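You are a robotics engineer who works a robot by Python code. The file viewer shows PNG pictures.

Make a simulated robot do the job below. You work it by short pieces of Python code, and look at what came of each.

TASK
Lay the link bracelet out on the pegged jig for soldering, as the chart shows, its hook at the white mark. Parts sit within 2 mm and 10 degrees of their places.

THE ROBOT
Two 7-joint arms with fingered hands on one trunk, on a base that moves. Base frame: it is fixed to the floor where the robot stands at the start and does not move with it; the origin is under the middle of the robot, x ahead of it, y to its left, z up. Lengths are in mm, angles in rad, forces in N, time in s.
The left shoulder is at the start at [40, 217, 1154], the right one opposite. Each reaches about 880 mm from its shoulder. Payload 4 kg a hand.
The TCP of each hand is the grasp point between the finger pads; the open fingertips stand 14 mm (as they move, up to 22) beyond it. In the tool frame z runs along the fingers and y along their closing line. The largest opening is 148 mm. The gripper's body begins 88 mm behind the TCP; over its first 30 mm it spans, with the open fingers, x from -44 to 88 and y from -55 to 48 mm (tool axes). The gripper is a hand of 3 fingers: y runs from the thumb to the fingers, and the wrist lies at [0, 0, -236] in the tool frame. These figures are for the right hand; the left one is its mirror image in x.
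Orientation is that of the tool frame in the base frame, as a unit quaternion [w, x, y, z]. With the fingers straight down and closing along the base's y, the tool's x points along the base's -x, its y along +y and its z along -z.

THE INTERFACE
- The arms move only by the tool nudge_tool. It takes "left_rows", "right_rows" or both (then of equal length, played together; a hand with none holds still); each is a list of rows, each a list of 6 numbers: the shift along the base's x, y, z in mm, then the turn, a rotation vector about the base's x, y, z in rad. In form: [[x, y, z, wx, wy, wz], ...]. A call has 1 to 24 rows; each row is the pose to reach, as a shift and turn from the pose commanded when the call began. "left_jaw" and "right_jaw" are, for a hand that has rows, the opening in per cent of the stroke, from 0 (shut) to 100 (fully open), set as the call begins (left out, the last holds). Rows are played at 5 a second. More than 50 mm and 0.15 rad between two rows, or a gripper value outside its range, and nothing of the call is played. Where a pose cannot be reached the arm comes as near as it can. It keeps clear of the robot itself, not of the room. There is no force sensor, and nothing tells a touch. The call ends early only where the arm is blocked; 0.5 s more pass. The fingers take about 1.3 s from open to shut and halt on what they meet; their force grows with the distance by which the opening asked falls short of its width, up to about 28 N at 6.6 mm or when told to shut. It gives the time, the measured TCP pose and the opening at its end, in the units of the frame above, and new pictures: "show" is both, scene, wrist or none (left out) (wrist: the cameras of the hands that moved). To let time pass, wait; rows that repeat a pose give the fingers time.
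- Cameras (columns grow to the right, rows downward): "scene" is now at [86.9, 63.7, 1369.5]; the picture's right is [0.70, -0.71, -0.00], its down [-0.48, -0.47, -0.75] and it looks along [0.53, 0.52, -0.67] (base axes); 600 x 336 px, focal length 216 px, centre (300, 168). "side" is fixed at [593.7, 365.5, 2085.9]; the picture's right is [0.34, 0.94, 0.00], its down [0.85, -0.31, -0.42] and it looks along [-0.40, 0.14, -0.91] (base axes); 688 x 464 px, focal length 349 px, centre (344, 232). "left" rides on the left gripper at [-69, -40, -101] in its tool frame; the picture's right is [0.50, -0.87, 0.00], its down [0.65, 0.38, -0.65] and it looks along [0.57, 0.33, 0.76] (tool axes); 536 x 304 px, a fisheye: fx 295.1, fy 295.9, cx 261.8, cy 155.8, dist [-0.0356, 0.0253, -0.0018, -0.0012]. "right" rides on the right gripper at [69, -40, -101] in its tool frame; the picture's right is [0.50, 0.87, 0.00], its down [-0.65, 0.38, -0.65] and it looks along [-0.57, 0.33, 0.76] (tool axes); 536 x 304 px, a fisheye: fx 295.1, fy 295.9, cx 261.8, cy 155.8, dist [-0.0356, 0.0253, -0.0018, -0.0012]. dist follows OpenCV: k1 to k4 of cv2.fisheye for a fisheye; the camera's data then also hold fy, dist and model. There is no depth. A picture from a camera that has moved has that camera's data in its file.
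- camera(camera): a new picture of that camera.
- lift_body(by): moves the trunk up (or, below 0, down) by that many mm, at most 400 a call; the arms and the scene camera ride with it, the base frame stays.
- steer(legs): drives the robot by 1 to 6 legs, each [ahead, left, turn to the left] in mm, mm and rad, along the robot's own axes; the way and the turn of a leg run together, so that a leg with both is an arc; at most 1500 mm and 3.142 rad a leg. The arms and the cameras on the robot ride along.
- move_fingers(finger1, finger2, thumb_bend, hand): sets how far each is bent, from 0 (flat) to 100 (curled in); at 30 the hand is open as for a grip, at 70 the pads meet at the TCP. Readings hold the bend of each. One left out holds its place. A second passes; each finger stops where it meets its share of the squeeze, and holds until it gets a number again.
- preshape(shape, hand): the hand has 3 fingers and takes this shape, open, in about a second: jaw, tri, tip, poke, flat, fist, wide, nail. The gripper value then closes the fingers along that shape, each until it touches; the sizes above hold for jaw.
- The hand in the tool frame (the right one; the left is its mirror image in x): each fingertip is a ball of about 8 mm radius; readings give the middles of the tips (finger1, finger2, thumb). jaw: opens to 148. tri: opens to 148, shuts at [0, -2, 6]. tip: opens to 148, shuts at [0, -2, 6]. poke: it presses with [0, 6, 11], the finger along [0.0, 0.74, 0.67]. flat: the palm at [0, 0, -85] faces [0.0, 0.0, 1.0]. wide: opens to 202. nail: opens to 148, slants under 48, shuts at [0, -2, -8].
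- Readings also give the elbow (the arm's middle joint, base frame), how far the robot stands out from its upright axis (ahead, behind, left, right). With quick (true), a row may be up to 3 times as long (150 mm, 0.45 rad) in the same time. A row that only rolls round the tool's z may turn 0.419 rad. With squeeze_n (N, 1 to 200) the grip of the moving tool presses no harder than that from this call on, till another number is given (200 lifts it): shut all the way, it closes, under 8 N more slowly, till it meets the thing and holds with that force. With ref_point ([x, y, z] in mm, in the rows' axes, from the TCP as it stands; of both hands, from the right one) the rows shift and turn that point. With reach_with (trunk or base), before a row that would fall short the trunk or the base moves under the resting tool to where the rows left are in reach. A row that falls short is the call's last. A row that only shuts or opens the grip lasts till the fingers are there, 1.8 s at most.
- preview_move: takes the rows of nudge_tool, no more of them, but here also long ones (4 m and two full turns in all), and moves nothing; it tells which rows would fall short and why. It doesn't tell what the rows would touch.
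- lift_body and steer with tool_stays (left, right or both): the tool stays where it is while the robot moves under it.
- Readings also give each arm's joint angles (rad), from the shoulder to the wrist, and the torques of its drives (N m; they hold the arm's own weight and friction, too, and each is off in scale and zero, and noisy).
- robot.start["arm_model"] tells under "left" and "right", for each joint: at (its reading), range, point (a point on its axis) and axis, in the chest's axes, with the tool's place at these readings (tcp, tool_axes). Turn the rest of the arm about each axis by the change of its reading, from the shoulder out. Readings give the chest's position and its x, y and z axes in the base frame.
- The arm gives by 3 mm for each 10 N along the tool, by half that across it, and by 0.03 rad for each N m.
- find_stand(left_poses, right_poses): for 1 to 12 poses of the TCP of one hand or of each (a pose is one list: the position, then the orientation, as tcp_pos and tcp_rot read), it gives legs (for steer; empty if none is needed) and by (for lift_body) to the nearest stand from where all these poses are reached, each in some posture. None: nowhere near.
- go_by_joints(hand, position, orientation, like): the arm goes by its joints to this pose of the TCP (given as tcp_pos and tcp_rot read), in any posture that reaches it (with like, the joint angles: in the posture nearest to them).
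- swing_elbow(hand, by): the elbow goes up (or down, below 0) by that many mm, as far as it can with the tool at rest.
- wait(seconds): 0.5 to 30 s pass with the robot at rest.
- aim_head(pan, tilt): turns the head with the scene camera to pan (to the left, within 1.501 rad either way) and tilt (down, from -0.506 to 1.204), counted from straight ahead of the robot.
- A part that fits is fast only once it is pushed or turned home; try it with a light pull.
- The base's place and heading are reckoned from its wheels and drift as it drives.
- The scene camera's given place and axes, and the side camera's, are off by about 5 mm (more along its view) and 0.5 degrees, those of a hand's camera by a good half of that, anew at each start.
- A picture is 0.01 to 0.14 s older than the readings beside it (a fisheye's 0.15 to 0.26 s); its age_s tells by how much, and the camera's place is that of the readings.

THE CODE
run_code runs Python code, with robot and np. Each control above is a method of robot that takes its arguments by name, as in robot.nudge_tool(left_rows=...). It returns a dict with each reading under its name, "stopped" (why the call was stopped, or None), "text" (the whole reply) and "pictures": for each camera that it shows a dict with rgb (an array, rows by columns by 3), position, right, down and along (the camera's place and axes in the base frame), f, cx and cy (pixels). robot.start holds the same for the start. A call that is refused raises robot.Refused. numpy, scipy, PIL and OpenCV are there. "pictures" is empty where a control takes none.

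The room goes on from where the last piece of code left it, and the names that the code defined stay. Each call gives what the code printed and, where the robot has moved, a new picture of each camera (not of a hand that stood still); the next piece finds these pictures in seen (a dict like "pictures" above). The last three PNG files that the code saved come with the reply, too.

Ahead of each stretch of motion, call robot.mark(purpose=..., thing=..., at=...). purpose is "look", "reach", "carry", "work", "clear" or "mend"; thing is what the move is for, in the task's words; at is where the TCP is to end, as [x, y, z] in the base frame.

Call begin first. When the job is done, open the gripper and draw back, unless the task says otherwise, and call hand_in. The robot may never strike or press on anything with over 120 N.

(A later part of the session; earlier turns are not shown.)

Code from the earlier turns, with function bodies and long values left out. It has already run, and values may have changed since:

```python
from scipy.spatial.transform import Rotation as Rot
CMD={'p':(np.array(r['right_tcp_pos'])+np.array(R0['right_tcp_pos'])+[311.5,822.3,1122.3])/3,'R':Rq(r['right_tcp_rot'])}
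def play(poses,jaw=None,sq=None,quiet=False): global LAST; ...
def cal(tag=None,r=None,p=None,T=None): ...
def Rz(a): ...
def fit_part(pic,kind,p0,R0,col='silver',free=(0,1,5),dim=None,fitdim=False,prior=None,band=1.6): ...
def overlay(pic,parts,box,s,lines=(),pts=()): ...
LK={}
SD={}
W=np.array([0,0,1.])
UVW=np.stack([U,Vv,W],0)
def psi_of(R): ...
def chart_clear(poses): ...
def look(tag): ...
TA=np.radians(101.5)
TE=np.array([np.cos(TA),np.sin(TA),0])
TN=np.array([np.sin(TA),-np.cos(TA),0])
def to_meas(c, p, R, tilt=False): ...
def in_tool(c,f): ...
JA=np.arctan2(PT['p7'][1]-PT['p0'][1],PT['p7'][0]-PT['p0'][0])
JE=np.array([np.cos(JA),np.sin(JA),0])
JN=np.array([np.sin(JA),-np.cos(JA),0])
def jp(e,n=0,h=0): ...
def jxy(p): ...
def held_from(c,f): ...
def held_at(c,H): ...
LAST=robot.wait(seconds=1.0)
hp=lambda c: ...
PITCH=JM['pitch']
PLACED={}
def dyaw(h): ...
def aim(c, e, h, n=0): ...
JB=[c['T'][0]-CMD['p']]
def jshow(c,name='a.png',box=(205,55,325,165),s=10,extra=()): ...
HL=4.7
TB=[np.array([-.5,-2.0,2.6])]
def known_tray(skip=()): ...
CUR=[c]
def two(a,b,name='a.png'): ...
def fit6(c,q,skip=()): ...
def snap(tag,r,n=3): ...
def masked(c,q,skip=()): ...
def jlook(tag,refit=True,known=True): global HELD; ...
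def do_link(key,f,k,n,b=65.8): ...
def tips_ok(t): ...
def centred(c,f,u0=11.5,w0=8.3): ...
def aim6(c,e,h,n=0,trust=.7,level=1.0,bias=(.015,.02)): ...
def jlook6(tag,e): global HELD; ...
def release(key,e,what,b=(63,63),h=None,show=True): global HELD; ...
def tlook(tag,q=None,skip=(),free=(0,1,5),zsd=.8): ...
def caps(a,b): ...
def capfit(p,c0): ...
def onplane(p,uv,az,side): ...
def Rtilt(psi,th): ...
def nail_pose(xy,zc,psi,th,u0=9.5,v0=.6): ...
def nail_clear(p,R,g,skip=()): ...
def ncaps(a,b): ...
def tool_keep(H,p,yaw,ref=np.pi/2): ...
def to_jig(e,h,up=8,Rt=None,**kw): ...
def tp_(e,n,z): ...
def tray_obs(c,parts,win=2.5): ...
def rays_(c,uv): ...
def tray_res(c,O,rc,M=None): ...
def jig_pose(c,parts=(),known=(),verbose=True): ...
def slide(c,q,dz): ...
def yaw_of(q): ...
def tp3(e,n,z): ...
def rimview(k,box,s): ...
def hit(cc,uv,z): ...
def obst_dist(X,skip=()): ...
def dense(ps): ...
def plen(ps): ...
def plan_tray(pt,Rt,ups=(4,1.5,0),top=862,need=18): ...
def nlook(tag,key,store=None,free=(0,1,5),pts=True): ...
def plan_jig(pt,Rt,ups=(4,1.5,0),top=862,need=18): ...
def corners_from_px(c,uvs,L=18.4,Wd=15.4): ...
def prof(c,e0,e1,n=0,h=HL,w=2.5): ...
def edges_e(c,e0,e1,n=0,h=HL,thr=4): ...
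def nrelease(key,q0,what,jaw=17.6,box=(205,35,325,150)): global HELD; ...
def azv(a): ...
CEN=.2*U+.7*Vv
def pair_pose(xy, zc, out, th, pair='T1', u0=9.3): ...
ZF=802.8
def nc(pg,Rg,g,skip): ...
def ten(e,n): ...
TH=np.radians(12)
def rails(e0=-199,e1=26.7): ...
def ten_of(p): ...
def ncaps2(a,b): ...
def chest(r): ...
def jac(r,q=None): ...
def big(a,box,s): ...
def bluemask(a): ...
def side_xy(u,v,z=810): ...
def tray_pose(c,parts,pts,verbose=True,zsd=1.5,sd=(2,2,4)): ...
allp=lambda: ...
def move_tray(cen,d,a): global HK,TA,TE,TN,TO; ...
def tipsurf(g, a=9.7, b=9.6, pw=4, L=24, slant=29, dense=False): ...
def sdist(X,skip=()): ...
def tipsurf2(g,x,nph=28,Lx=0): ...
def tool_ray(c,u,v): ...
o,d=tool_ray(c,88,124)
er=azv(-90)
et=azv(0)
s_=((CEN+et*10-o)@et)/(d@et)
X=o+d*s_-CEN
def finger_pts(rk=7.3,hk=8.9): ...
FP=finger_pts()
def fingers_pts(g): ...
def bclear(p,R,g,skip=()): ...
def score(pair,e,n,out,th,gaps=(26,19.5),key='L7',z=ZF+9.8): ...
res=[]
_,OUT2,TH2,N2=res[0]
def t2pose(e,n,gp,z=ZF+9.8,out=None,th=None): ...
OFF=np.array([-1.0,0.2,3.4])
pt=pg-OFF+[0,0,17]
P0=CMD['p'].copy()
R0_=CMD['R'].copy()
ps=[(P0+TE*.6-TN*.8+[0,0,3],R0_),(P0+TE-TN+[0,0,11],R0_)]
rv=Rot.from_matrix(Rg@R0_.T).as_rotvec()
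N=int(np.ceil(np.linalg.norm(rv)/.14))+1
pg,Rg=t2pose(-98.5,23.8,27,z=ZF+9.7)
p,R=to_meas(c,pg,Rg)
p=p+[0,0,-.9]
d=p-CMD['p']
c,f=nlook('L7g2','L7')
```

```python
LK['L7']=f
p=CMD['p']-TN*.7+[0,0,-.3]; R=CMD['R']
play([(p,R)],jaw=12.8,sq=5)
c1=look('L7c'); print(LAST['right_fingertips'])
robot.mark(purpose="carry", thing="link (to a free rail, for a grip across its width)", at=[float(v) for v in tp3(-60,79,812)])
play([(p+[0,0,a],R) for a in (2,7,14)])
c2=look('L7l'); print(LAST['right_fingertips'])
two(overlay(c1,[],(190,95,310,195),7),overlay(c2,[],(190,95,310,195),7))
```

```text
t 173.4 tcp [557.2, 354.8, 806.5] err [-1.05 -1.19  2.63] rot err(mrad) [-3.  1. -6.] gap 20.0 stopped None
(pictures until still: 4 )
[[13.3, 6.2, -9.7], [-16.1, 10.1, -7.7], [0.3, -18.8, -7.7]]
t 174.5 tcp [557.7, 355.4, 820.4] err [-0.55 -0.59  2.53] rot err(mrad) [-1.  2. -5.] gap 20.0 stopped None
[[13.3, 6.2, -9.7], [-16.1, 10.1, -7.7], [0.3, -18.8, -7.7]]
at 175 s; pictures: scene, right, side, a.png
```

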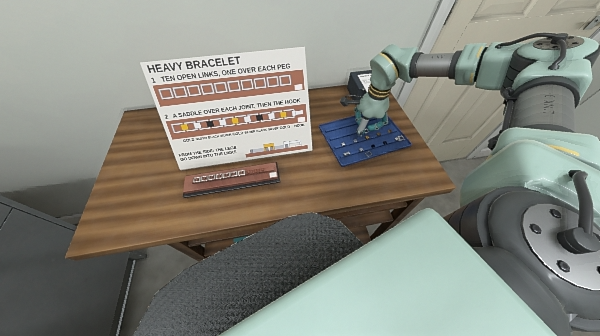

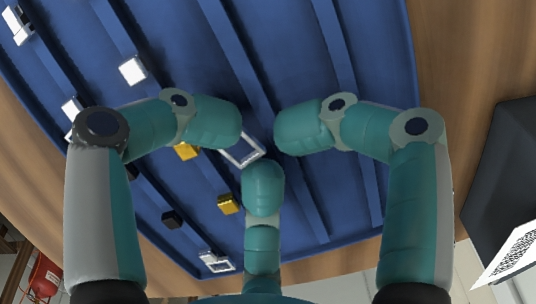

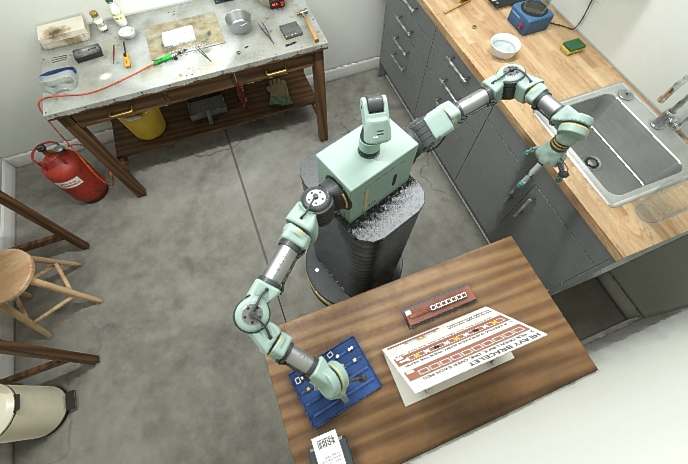

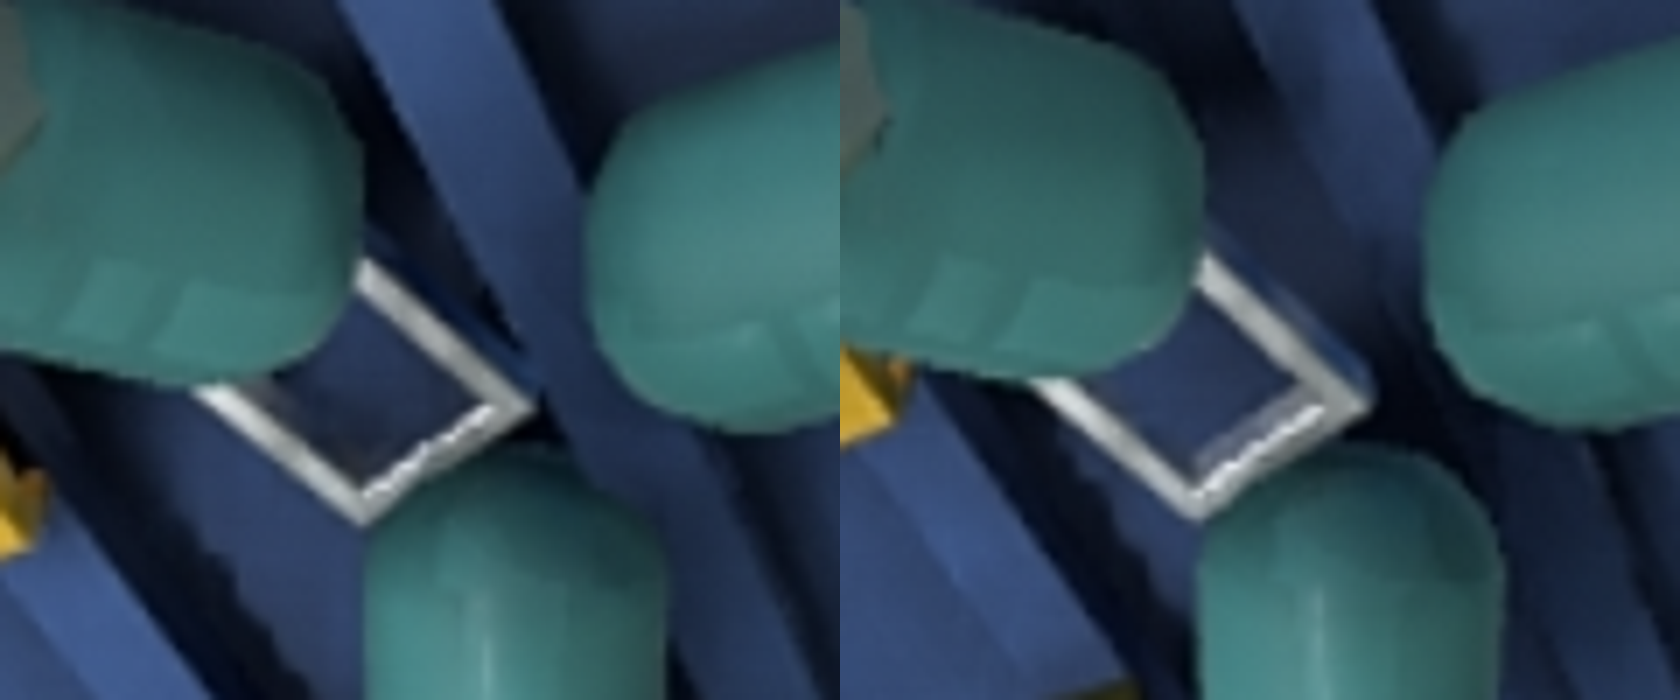

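```python
c1.update(cal(p=c1,T=(c1['cmd'][0]+TB[0],c1['T'][1]))); c1=tray_pose(c1,allp(),known_tray(('L7',)))
q=LK.pop('L7'); f=fit_part(c1,'link',q['p'],q['R']); f['col']='silver'; HELD=held_from(c1,f); print(ten_of(f['p']),np.degrees(yaw_of(f)-TA),f['rms'],UVW@HELD['p'])
c2.update(cal(p=c2,T=(c2['cmd'][0]+TB[0],c2['T'][1]))); h_=held_at(c2,HELD); c2=tray_pose(c2,allp()+[h_],known_tray()); TB[0]=c2['T'][0]-CMD['p']
h_=held_at(c2,HELD); f=fit_part(c2,'link',h_['p'],h_['R']); f['col']='silver'; HELD=held_from(c2,f); print(ten_of(f['p']),np.degrees(yaw_of(f)-TA),f['rms'],UVW@HELD['p'],TB[0])
g=fit_part(c2,'link',f['p'],f['R'],free=(0,1,3,4,5)); print(g['R'][:,2],g['rms'])
def put_pose(c,H,p,yaw):
    h=held_at(c,H); d=(yaw-yaw_of(h)+np.pi/2)%np.pi-np.pi/2; R=Rz(d)@c['T'][1]; return np.array(p)-R@H['p'],R
for n0,e0 in ((39.5,-81),(39.5,-85),(39.5,-77),(79,-81)):
    pp,Rp=put_pose(c2,HELD,tp3(e0,n0,813),TA); pg,Rg=pair_pose(ten(e0,n0),809.4+9.4,TA,TH,'T1',9.3)
    print(n0,e0,'set',bclear(pp,Rp,27),'\n     regrip',bclear(pg,Rg,26))
overlay(c2,[f],(190,95,310,195),8).save('a.png')
```

```text
tray fix [ 0.24  0.05 -0.55 -0.91  0.81  7.21] sd [0.38 1.97 0.15] edges 46 pts 0 rms 0.85
[-97.92  23.65 806.4 ] 17.915430703621936 20.223855662490227 [-4.25 -9.   -0.1 ]
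tray fix [ 0.32  0.68 -1.8  -1.2   1.6   6.55] sd [0.12 0.56 0.16] edges 50 pts 1 rms 0.93
[-96.48  23.75 819.16] 16.45313739097703 24.176598014483865 [-3.51 -9.41 -0.1 ] [-1.89  0.2   1.68]
[-0.06  0.06  1.  ] 23.480094452655226
39.5 -81 set {'f1': ('rail3', 1.1, 'G1', 58.2), 'f2': ('rail2', -0.7, 'G2', 12.9), 'th': ('rail2', -1.0, 'S2', 19.2)} 
     regrip {'f1': ('rail3', 4.6, 'G1', 45.2), 'f2': ('rail2', 6.4, 'G2', 28.0), 'th': ('rail1', 4.6, 'G1', 2.7)}
39.5 -85 set {'f1': ('rail3', 1.1, 'G1', 58.2), 'f2': ('rail2', -0.7, 'G2', 10.7), 'th': ('rail2', -1.0, 'S2', 19.2)} 
     regrip {'f1': ('rail3', 4.6, 'G1', 45.0), 'f2': ('rail2', 6.4, 'G2', 27.4), 'th': ('rail1', 4.6, 'G1', -0.2)}
39.5 -77 set {'f1': ('rail3', 1.1, 'G1', 58.3), 'f2': ('rail2', -0.7, 'G2', 15.3), 'th': ('rail2', -1.0, 'S2', 19.3)} 
     regrip {'f1': ('rail3', 4.6, 'G1', 45.7), 'f2': ('rail2', 6.4, 'G2', 28.7), 'th': ('rail1', 4.6, 'S2', 4.5)}
79 -81 set {'f1': ('rim', -0.8, 'G1', 97.7), 'f2': ('rail3', -0.7, 'G2', 42.7), 'th': ('rail3', -1.0, 'S2', 56.9)} 
     regrip {'f1': ('rim', 1.6, 'G1', 84.6), 'f2': ('rail3', 6.4, 'G2', 66.2), 'th': ('rail2', 4.6, 'S2', 28.1)}
at 175 s; pictures: a.png
```

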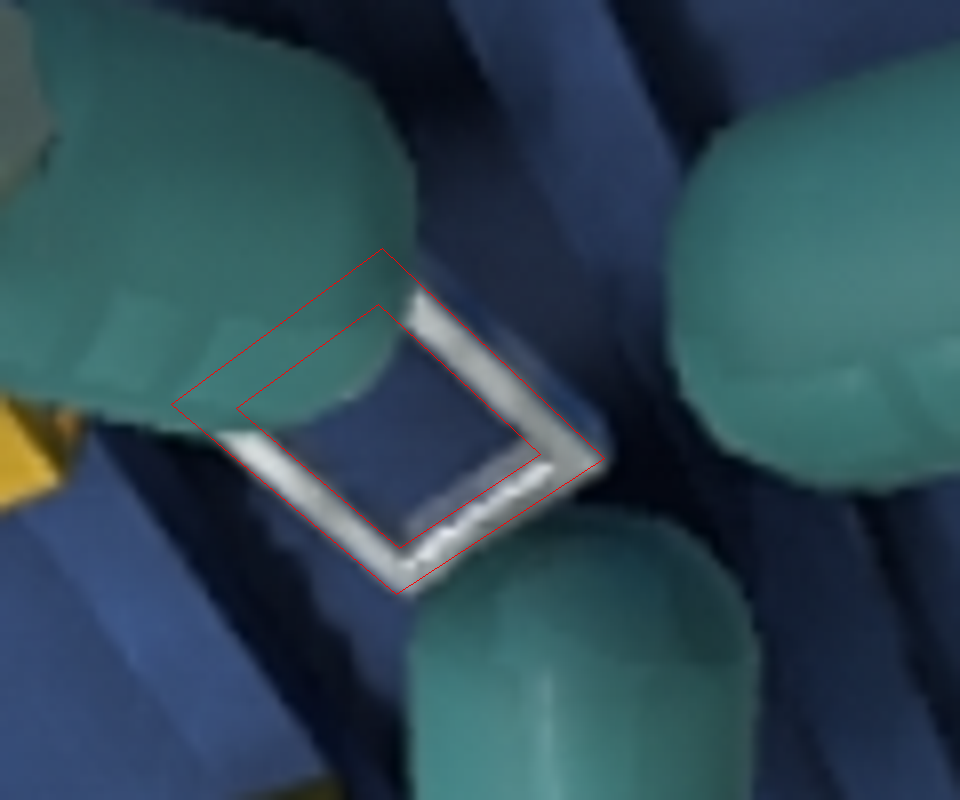

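```python
pp,Rp=put_pose(c2,HELD,tp3(-77,39.5,813.8),TA)
p,R=to_meas(c2,pp,Rp); p=p+[0,0,-1.3]; P0=CMD['p'].copy(); R0_=CMD['R'].copy(); rv=Rot.from_matrix(R@R0_.T).as_rotvec()
ps=[]
for b,z in ((.3,P0[2]+1.5),(.7,P0[2]+1.5),(.95,p[2]+5.5),(1,p[2]+2.5),(1,p[2]+.7),(1,p[2])):
    x=P0+(p-P0)*b; x[2]=z; ps.append((x,Rot.from_rotvec(rv*b).as_matrix()@R0_))
print(p-P0,[min(min(v[1],v[3]) for v in bclear(x+TB[0],R_,20).values()) for x,R_ in ps])
play(ps)
def hlook(tag):
    global HELD
    c=look(tag); t,R=c['T']; c.update(cal(p=c,T=(CMD['p']+TB[0],R))); c=tray_pose(c,allp()+[held_at(c,HELD)],known_tray()); TB[0]=c['T'][0]-CMD['p']
    h_=held_at(c,HELD); f=fit_part(c,h_['kind'],h_['p'],h_['R'],col=h_.get('col','silver')); f['col']=h_.get('col','silver'); HELD=held_from(c,f); CUR[0]=c
    print('held at',ten_of(f['p']),'yaw',round((np.degrees(yaw_of(f)-TA)+90)%180-90,1),'rms',round(f['rms'],1),'uvw',UVW@HELD['p'],'true-cmd',TB[0]); return c,f
TB[0]=TB[0]+[0,0,1.3]
c,f=hlook('put')
overlay(c,[f]+list(SD.values()),(150,30,390,220),4,lines=rails()).save('a.png')
```

```text
[11.86 19.21 -6.66] [8.0, 6.8, 4.1, 1.1, -0.7, -1.4]
t 176.2 tcp [569.1, 373.4, 813.8] err [-1.   -1.8   2.59] rot err(mrad) [-6.  1. -4.] gap 20.0 stopped None
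(pictures until still: 6 )
tray fix [-1.86  0.31  0.84 -0.49  0.96  5.35] sd [0.12 0.42 0.28] edges 33 pts 3 rms 0.69
held at [-76.91  37.65 814.62] yaw -0.3 rms 25.1 uvw [-4.   -9.12 -0.1 ] true-cmd [-3.74  0.51  3.82]
at 176 s; pictures: scene, right, side, a.png
```

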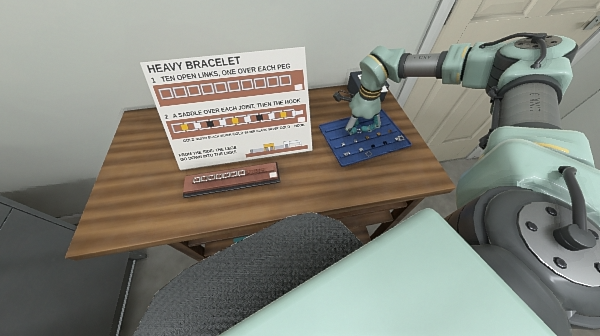

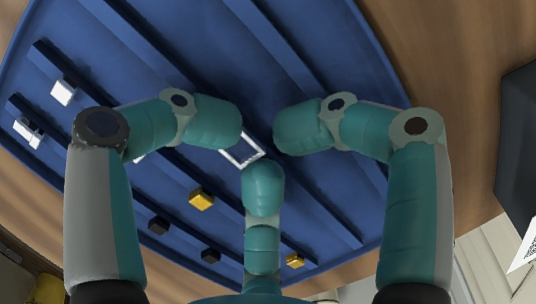

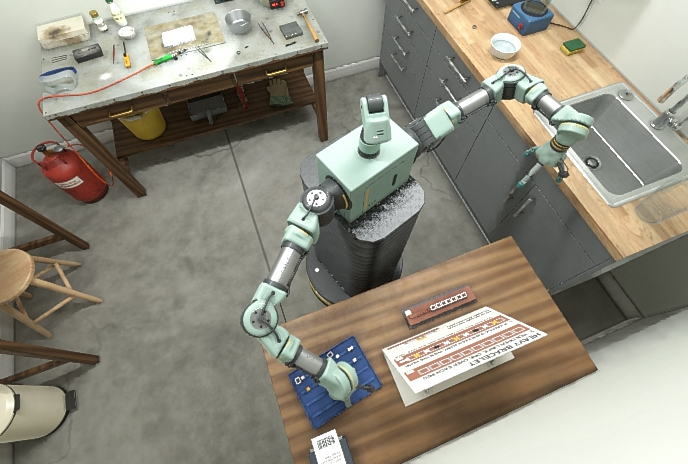

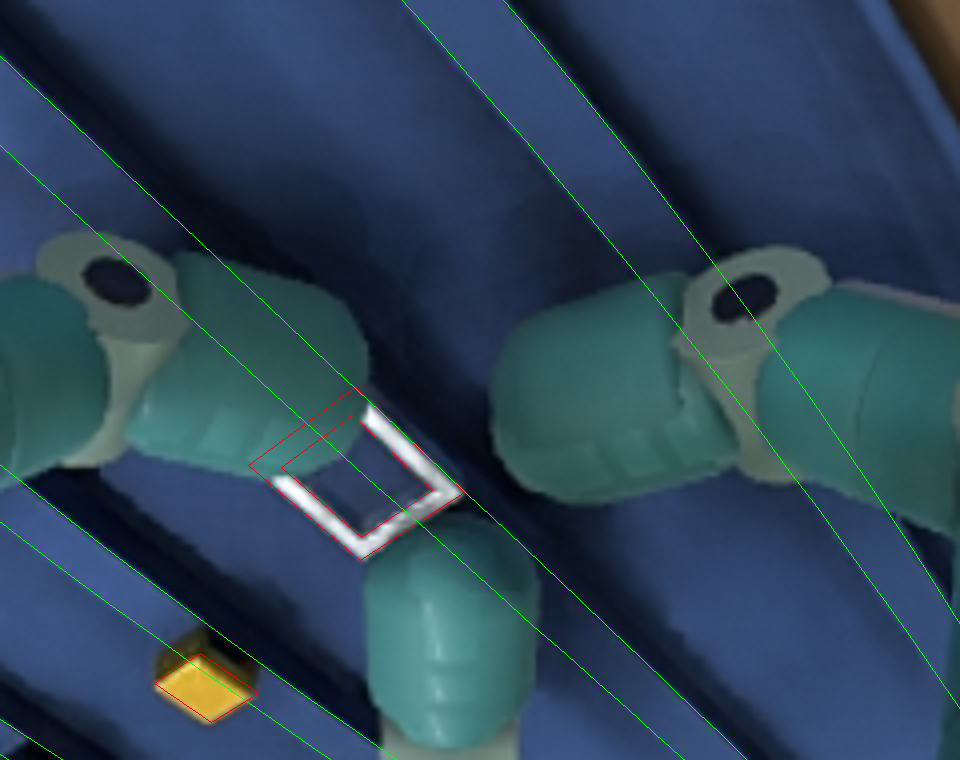

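```python
p=CMD['p']+TN*1.9+[0,0,-.7]; R=CMD['R']
play([(p,R)])
c,f=hlook('put2')
if abs(ten_of(f['p'])[1]-39.5)<1.6:
    robot.mark(purpose="clear", thing="link (on the free rail)", at=[float(v) for v in c['T'][0]+[0,0,8]])
    play([(p,R)],jaw=18.2)
    LK['L7']=dict(f,p=tp3(*ten_of(f['p'])[:2],813.)); HELD=None
    c,f=nlook('put3','L7'); LK['L7']=f; print(ten_of(f['p']))
overlay(c,[f]+list(SD.values()),(150,30,390,220),4,lines=rails()).save('a.png')
```

```text
t 176.9 tcp [570.8, 374.3, 812.4] err [-1.17 -1.26  1.89] rot err(mrad) [-6.  1. -4.] gap 20.1 stopped None
tray fix [-0.09 -0.61 -0.12 -1.07 -0.58  6.08] sd [0.15 0.53 0.29] edges 34 pts 2 rms 0.7
held at [-77.57  39.32 813.8 ] yaw 0.2 rms 22.9 uvw [-4.07 -9.09 -0.1 ] true-cmd [-3.83 -0.1   3.7 ]
t 177.8 tcp [571.2, 374.6, 812.1] err [-0.77 -0.96  1.59] rot err(mrad) [-6.  1. -2.] gap 25.3 stopped None
(pictures until still: 4 )
tray fix [-0.11  0.41  0.13  0.37 -0.31  4.54] sd [0.13 0.53 0.27] edges 37 pts 2 rms 0.72
part moved [ 0.23 -0.34  0.  ] yaw 100.3 in tool [-4.8  -9.42  0.31] 38.5 rms 21.5 true-cmd [-3.    0.03  3.34] read-cmd [-0.77 -0.96  1.59]
[-77.95  39.48 813.  ]
at 178 s; pictures: scene, right, side, a.png
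```

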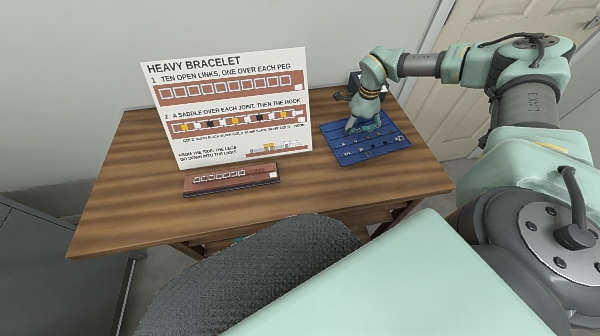

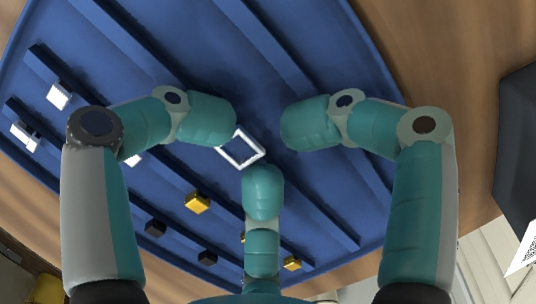

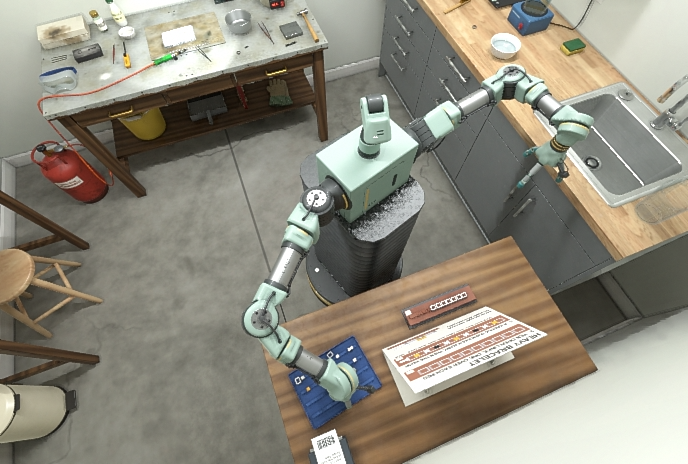

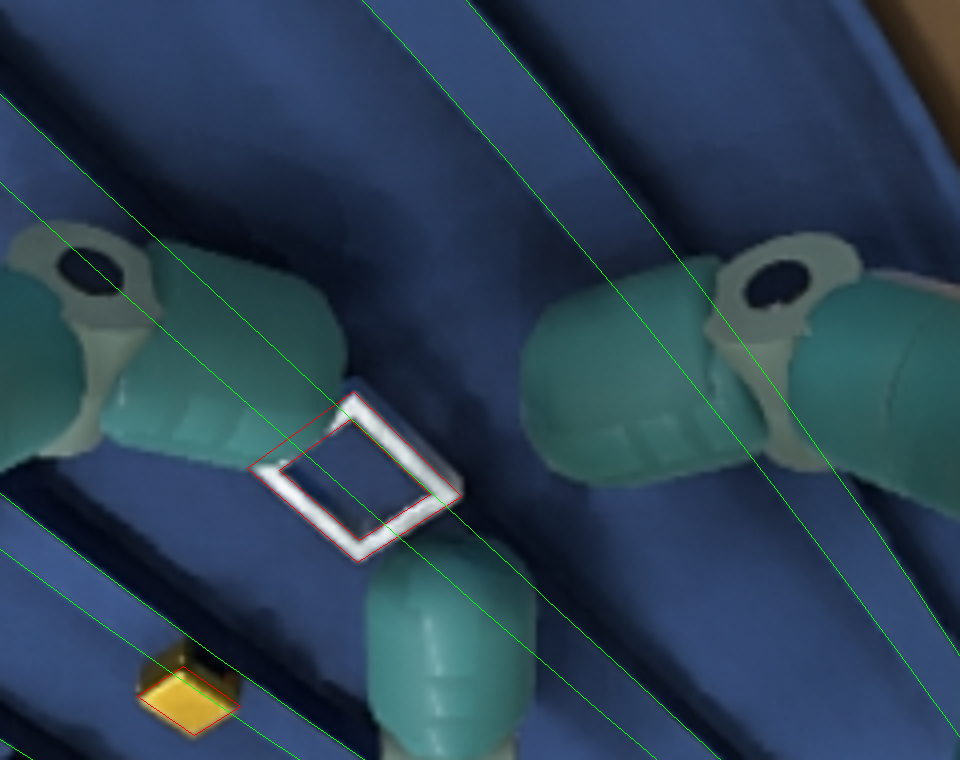

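```python
def hop(pt,Rt,lift=8,mid=3,rstep=.14,g=27,skip=()):
    P0=CMD['p'].copy(); R0_=CMD['R'].copy(); rv=Rot.from_matrix(Rt@R0_.T).as_rotvec(); N=int(np.ceil(np.linalg.norm(rv)/rstep))+1
    ps=[(P0+[0,0,2.5],R0_),(P0+[0,0,lift],R0_)]
    for i in range(1,N+1):
        b=np.interp(i,[0,1,N-1,N],[0,.5/(N-1),1-.5/(N-1),1]); p=P0+[0,0,lift]+(pt-P0-[0,0,lift])*b; p[2]+=mid*np.sin(np.pi*i/N)
        ps.append((p,Rot.from_rotvec(rv*b).as_matrix()@R0_))
    cl=[min(min(v[1],v[3]) for v in bclear(p+TB[0],R,g,skip).values()) for p,R in ps]; print(len(ps),'rows; clear',cl); return ps,cl
pg,Rg=pair_pose(f['p'][:2],809.4+9.2,yaw_of(f)%np.pi,TH,'T1',9.3); print(bclear(pg,Rg,27))
ps,cl=hop(pg-np.array([-1.5,0,2.7])+[0,0,8],Rg); assert min(cl[1:])>2
robot.mark(purpose="reach", thing="link (across its width)", at=[float(v) for v in pg])
play(ps)
TB[0]=np.array([-1.5,0,2.7])
c,f=nlook('L7h3','L7'); print(ten_of(f['p']),LAST['right_fingertips'])
overlay(c,[f]+list(SD.values()),(150,30,390,220),4,lines=rails()).save('a.png')
```

```text
{'f1': ('rail3', 4.1, 'L7', 3.6), 'f2': ('rail2', 6.3, 'L7', 15.9), 'th': ('rail1', 4.2, 'L7', 3.6)}
9 rows; clear [2.0, 7.3, 7.6, 7.7, 7.0, 7.3, 8.2, 9.3, 8.1]
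t 180.2 tcp [560.9, 363.8, 822.1] err [-0.2  -1.65  1.41] rot err(mrad) [-5. -1.  1.] gap 25.6 stopped None
(pictures until still: 6 )
tray fix [-0.45 -0.26  0.72  3.51  3.    3.52] sd [0.13 0.52 0.15] edges 30 pts 1 rms 0.68
part moved [0.33 0.19 0.  ] yaw 100.0 in tool [13.53  1.42  8.18] -0.6 rms 19.1 true-cmd [-1.61 -1.04  3.14] read-cmd [-0.2  -1.65  1.41]
[-77.82  39.84 813.  ] [[18.2, 10.2, -7.1], [-17.9, 11.1, -8.6], [-0.1, -21.0, -7.8]]
at 180 s; pictures: scene, right, side, a.png
```

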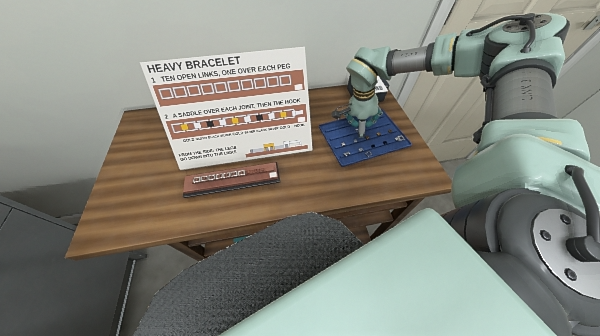

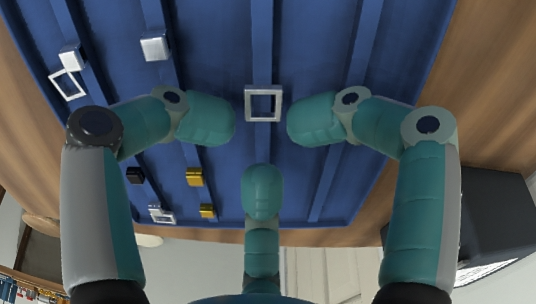

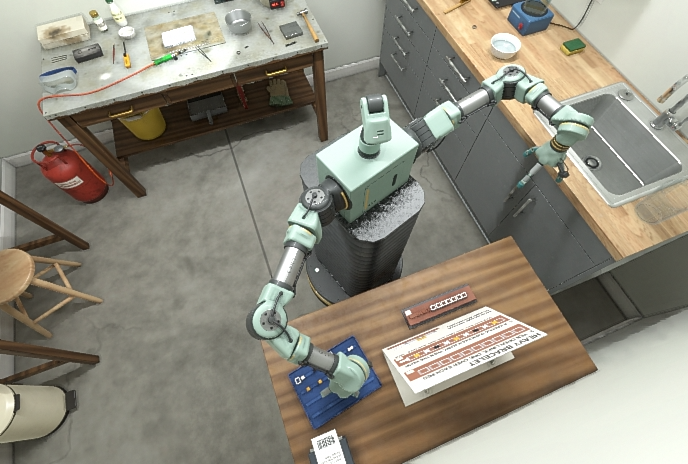

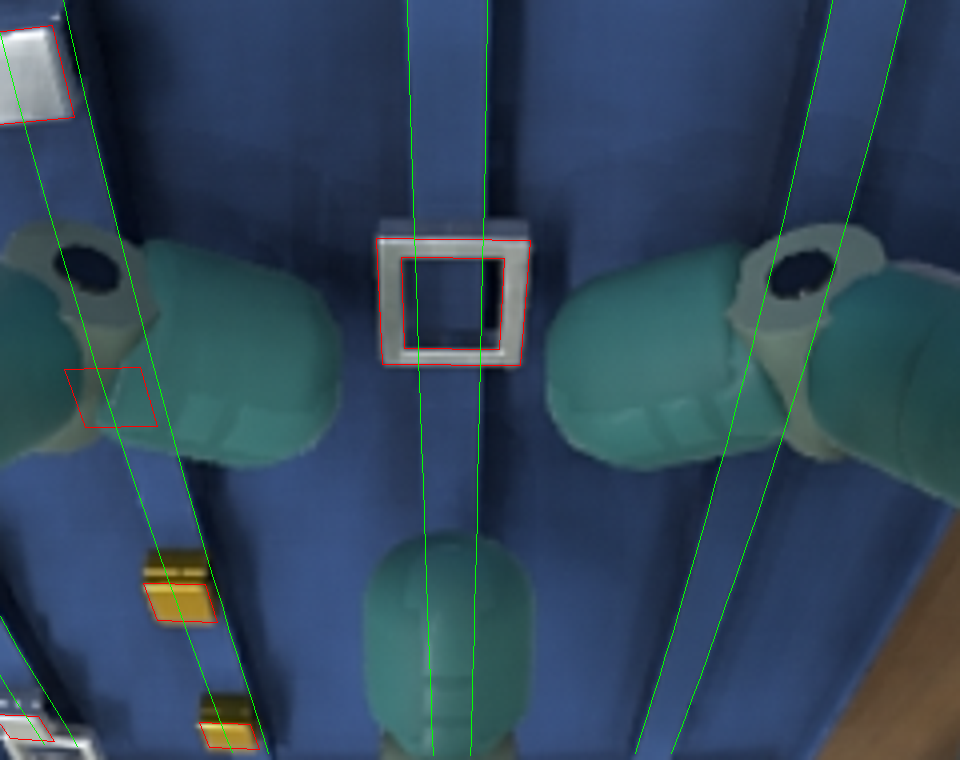

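```python
LK['L7']=f
def ndescend(c,f,key,zc,store=None,th=TH,u0=9.3,dz=-.5,g=26,pair='T1',out=None,fr=(.7,.35,.1,0)):
    out=(yaw_of(f)-psi_of(CMD['R'])+np.pi/2)%np.pi-np.pi/2+psi_of(CMD['R']) if out is None else out
    pg,Rg=pair_pose(f['p'][:2],zc,out,th,pair,u0); b=bclear(pg,Rg,g); print('plan',b)
    p,R=to_meas(c,pg,Rg); p=p+[0,0,dz]; d=p-CMD['p']; print('step',d)
    play([(p+[0,0,-d[2]*a],R) for a in fr],quiet=True); TB[0]=TB[0]-[0,0,dz]
    c,f=nlook(key+'g',key,store); print('pose err',ten_of(c['T'][0])-ten_of(pg)); return c,f
def nclose(c,f,jaw,what,at,shift=(0,0,0),ups=(2,7,14)):
    global HELD
    p=CMD['p']+np.array(shift,float); R=CMD['R']; H0=held_from(c,f)
    play([(p,R)],jaw=jaw,sq=5); c1=look('c')
    robot.mark(purpose="carry", thing=what, at=[float(v) for v in at])
    play([(p+[0,0,a],R) for a in ups]); c2=look('l'); col=f.get('col','silver')
    c2.update(cal(p=c2,T=(c2['T'][0],c2['T'][1]))); H0['p']=H0['p']-R.T@np.array(shift,float); h_=held_at(c2,H0)
    f1=fit_part(c2,f['kind'],h_['p'],h_['R'],col=col); f1['col']=col; HELD=held_from(c2,f1)
    g=fit_part(c2,f['kind'],f1['p'],f1['R'],col=col,free=(0,1,3,4,5))
    print('held',in_tool(c2,f1),'rms',round(f1['rms'],1),'normal',g['R'][:,2],round(g['rms'],1),LAST['right_fingertips'])
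    two(overlay(c1,[],(205,80,325,160),7),overlay(c2,[f1],(205,80,325,160),7)); return c1,c2,f1
c,f=ndescend(c,f,'L7',809.4+9.3)
a,b=in_tool(c,f)
if abs(a[0]-10.7)<1.8 and abs(a[1]-.6)<1.3 and -1<a[2]<1.8:
    c1,c2,f1=nclose(c,f,10.6,'link',jp(2*PITCH,0,6))
else: overlay(c,[f],(185,40,345,170),6).save('a.png')
```

```text
plan {'f1': ('rail3', 4.3, 'L7', 3.3), 'f2': ('rail2', 6.3, 'L7', 15.5), 'th': ('rail1', 4.7, 'L7', 3.3)}
step [ 0.38  1.23 -8.84]
(pictures until still: 5 )
tray fix [ 0.38  0.41  1.15 -0.73  2.19  7.1 ] sd [0.13 0.53 0.13] edges 33 pts 1 rms 0.81
part moved [-0.04  0.05  0.  ] yaw 99.8 in tool [11.09 -0.29  1.11] -0.4 rms 17.2 true-cmd [-0.58 -1.    4.6 ] read-cmd [ 1.12 -1.28  3.35]
pose err [-0.15  1.01  0.97]
t 182.4 tcp [562.4, 365.6, 814.8] err [ 0.92 -1.08  2.95] rot err(mrad) [-7. -1.  2.] gap 16.1 stopped None
(pictures until still: 5 )
t 183.7 tcp [561.6, 364.2, 827.5] err [ 0.12 -2.48  1.65] rot err(mrad) [-6.  0.  2.] gap 15.9 stopped None
(pictures until still: 6 )
held (array([9.39, 1.08, 1.48]), np.float64(-2.188705777854741)) rms 24.7 normal [0.03 0.02 1.  ] 24.4 [[13.4, 8.9, -7.7], [-9.6, 6.0, -10.2], [-0.2, -16.5, -8.0]]
at 184 s; pictures: scene, right, side, a.png
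```

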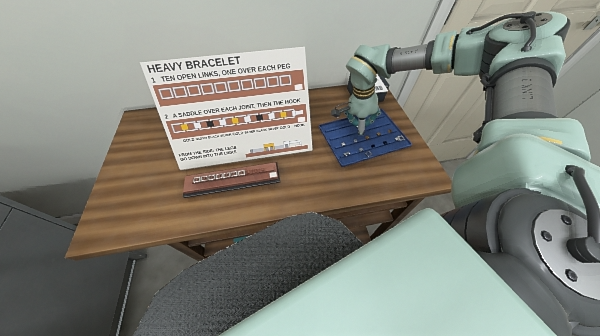

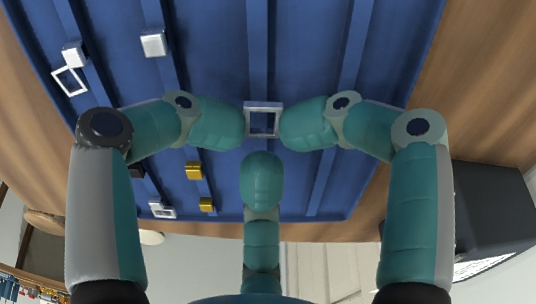

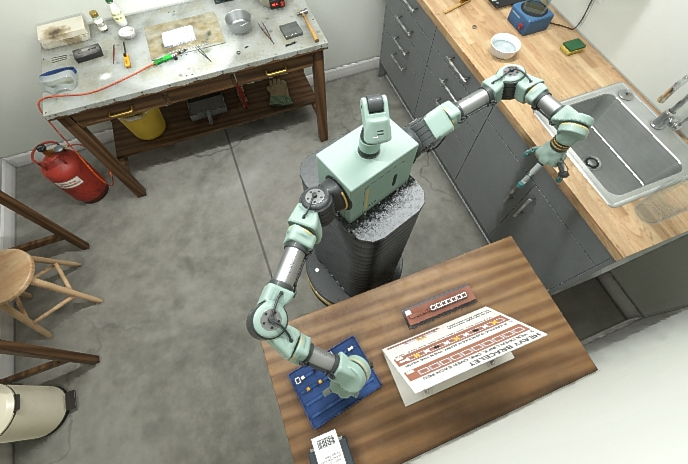

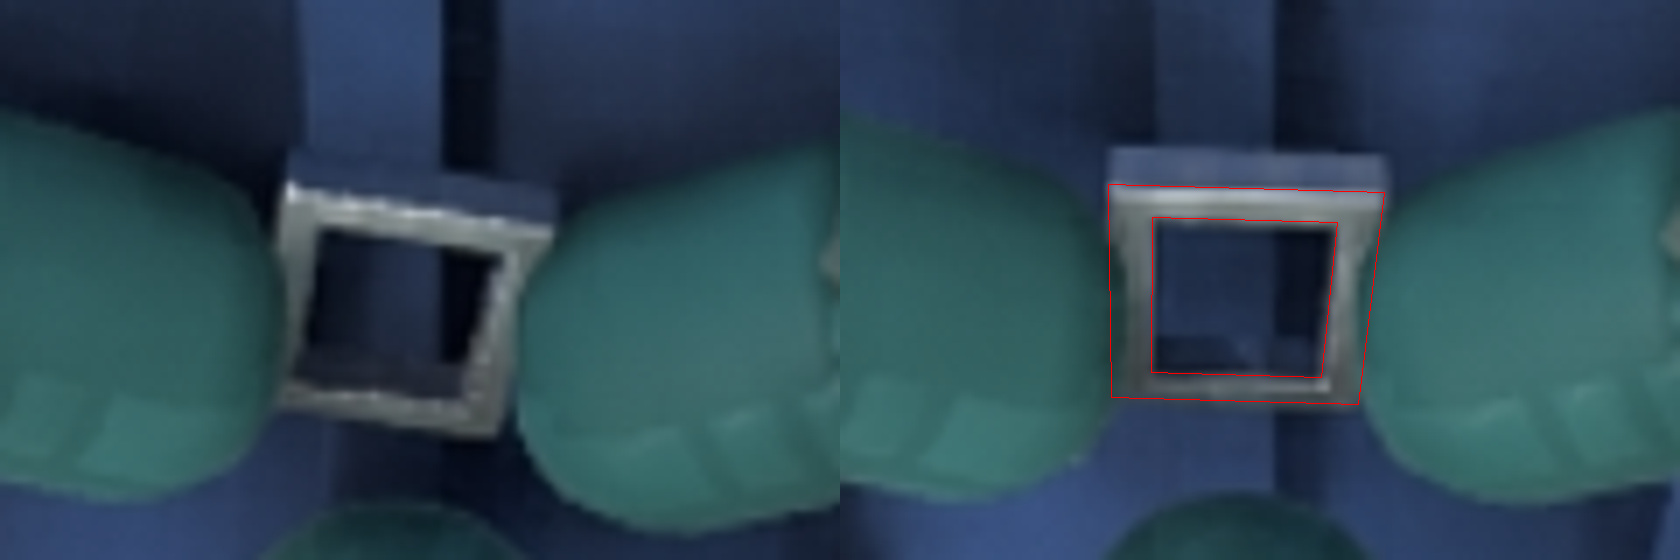

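```python
del LK['L7']
def go_hover(e,h,up=7):
    pt,Rt=tool_keep(HELD,jp(e,0,h+up),JA); ps=plan_jig(pt-JN1,Rt); JB[0]=JN1.copy(); play(ps)
    c=jlook('hover'); CUR[0]=c; g=fit6(c,held_at(c,HELD))
    print('6dof',jxy(g['p'])-[e,0,0],UVW@held_from(c,g)['p'],np.array([g['R'][:,2]@JE,g['R'][:,2]@JN]),round(dyaw(g),1),round(g['rms'],1),LAST['right_fingertips'])
    jshow(c,box=(205,35,325,150),s=8); return c
JN1=np.array([-2.0,-3.6,0.2])
c=go_hover(2*PITCH,HL,6)
```

```text
14 rows, chart clear 25 19 (455, 505, (0.05, 0.9))
t 187.2 tcp [435.2, 746.8, 837.8] err [0.27 0.96 1.3 ] rot err(mrad) [-8. -2. -4.] gap 15.6 stopped None
(pictures until still: 12 )
jig fix [ 0.35  0.01  0.07 -0.51 -0.06  2.16] sd [0.13 2.   0.19] {'side': 22, 'rib': 0, 'peg': 0, 'pt': 0} rms 1.39
hover held uvw [9.56 0.95 1.44] rms 26.1 | on jig e,n,h [41.93  0.23 10.71] yaw -0.5 | true-cmd [-1.65 -3.59  0.27] obs 22
6dof [ 2.1   0.11 12.57] [11.07  0.91 -0.8 ] [-0.02  0.01] -1.0 25.6 [[13.4, 8.9, -7.7], [-13.2, 7.1, -9.1], [0.8, -17.1, -7.5]]
at 187 s; pictures: scene, right, side, a.png
```

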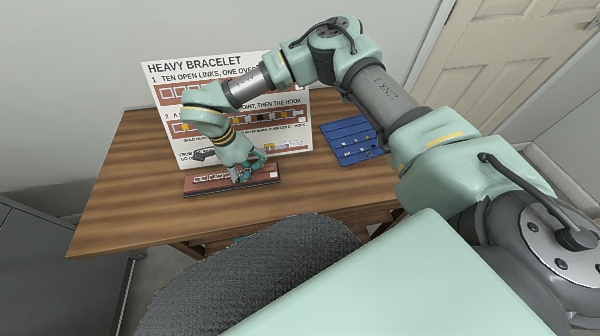

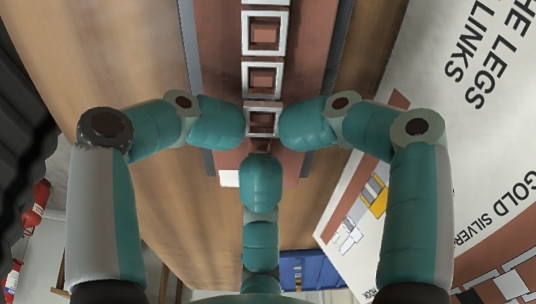

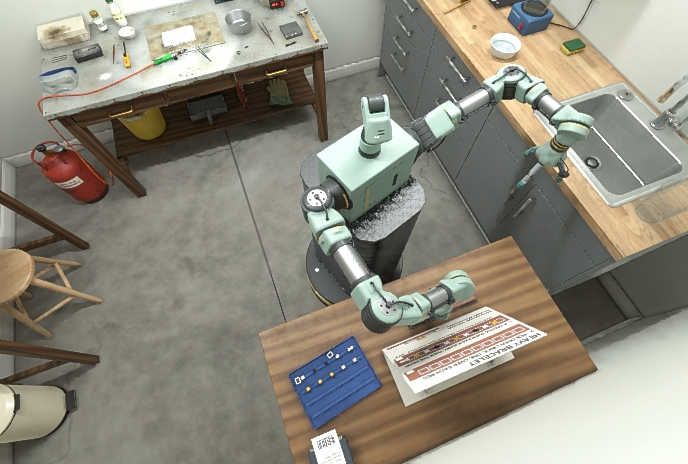

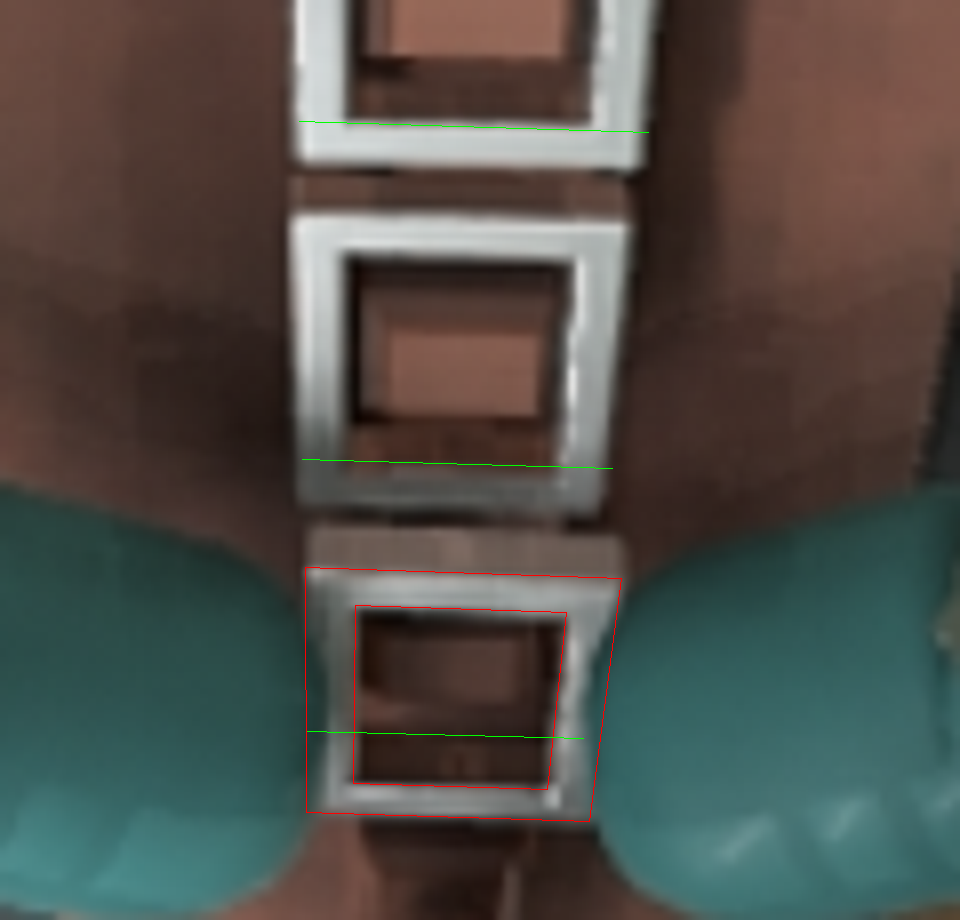

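```python
RO=np.array([-1.2,-1.5,-1.45])
def jlook(tag,refit=True,known=True):
    global HELD
    c0=look(tag); t,R=c0['T']; best=None
    for start in (t+RO,t+RO+2*JE,t+RO-2*JE):
        c=dict(c0); c.update(cal(p=c0,T=(start,R)))
        parts=([hp(c)] if HELD is not None else [])+list(PLACED.values())
        c=jig_pose(c,parts,known=[q for q in PLACED.values() if q['kind']=='link'] if known else [],verbose=False)
        k=sum(o[0]!='side' for o in c['O'])
        if best is None or k>best[0]: best=(k,c)
        if k>=3: break
    c=best[1]; JB[0]=c['T'][0]-CMD['p']
    if HELD is not None:
        h=held_at(c,HELD)
        if refit:
            f=fit_part(masked(c,h),h['kind'],h['p'],h['R'],col=h.get('col','silver')); f['col']=h.get('col','silver'); HELD=held_from(c,f); h=f
        print(tag,'held uvw',UVW@HELD['p'],'rms',round(HELD['rms'],1),'| on jig e,n,h',jxy(h['p']),'yaw',round(dyaw(h),1),'| true-cmd',JB[0],'true-read',c['T'][0]-t,'obs',len(c['O']),best[0])
    return c
c=jlook('hover'); CUR[0]=c
print([(round(float(e-2*PITCH),1),d) for e,d in edges_e(c,2.3*PITCH,4.7*PITCH)])
overlay(c,[held_at(c,HELD)]+list(PLACED.values()),(205,35,325,150),8).save('a.png')
```

```text
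hover held uvw [9.56 0.95 1.44] rms 26.8 | on jig e,n,h [44.99  0.24 10.66] yaw -0.5 | true-cmd [-1.74 -0.53  0.22] true-read [-2.39 -1.09 -0.63] obs 22 1
[(6.6, -10), (10.1, -9), (11.6, 5), (14.5, -4), (17.9, 6), (22.9, -4), (27.7, 18), (30.1, -16), (32.9, 20), (35.4, -21), (39.0, 8), (44.0, -5), (49.5, 26), (51.6, -24), (54.1, 27), (55.4, -72)]
at 187 s; pictures: a.png
```

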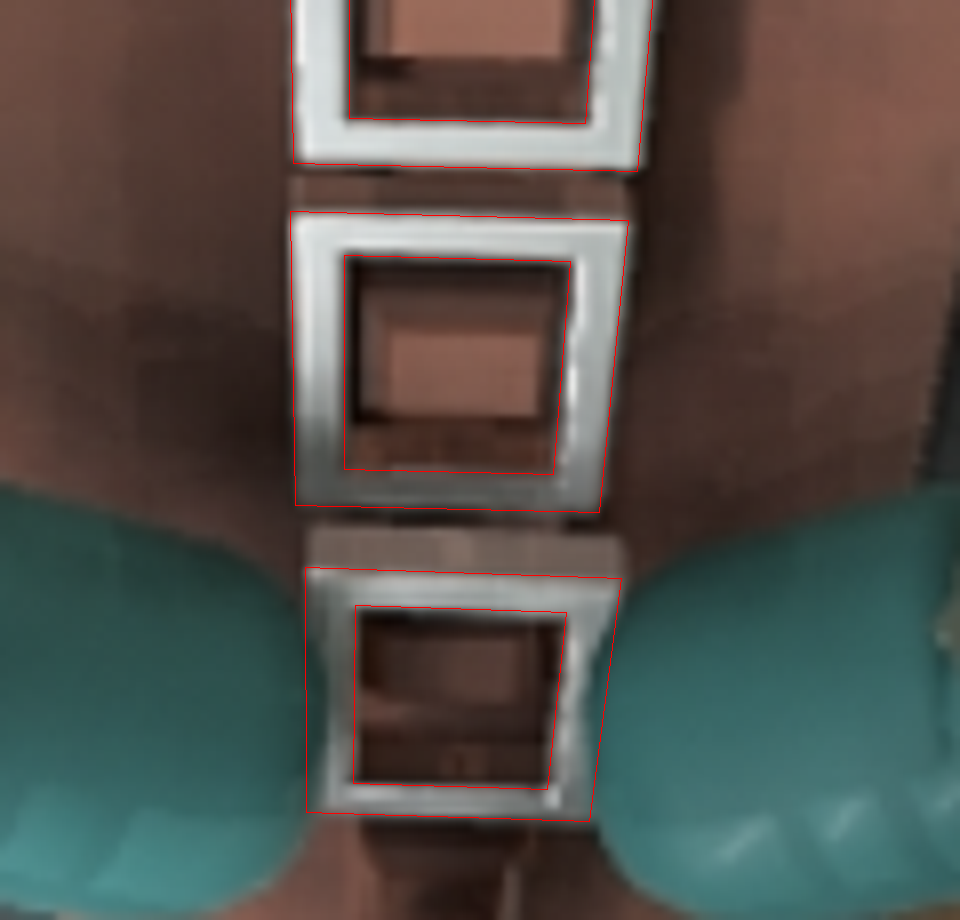

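```python
def lower(c,e,h,n=0,trust=.75,fr=(.85,.45,.12,0),dz=-.6):
    p,R=aim(c,e,h,n); off=c['T'][0]-c['cmd'][0]; p=p+(1-trust)*(off-JN1)*[1,1,0]+[0,0,dz]; H=CMD['p'][2]-p[2]; print('step e,n,h',np.array([(p-CMD['p'])@JE,(p-CMD['p'])@JN,-H]))
    play([(p+[0,0,H*a],R) for a in fr],quiet=True); CUR[0]=jlook('seat'); return CUR[0]
c=lower(c,2*PITCH,7.3)
q0=dict(PLACED['L4'],p=jp(2*PITCH,0,HL),R=Rz(JA))
print(np.array(LAST['right_tcp_pos'])-CMD['p'],[(round(float(e-2*PITCH),1),d) for e,d in edges_e(c,1.3*PITCH,3.7*PITCH)])
overlay(c,[held_at(c,HELD)]+list(PLACED.values()),(205,35,325,150),8).save('a.png')
```

```text
step e,n,h [-2.45 -0.07 -3.96]
(pictures until still: 6 )
seat held uvw [9.64 0.84 1.42] rms 27.9 | on jig e,n,h [41.85 -0.37  8.53] yaw 0.1 | true-cmd [-2.05 -1.32  2.06] true-read [-0.7  -1.21 -0.11] obs 22 2
[-0.83  0.51  2.36] [(-13.9, 13), (-11.1, -14), (3.0, 14), (5.5, -10), (8.9, -8), (11.4, 11), (13.1, 4), (13.8, -21), (17.9, 6), (27.6, 25), (30.2, -22), (33.1, 23), (35.3, -21)]
at 188 s; pictures: scene, right, side, a.png
```

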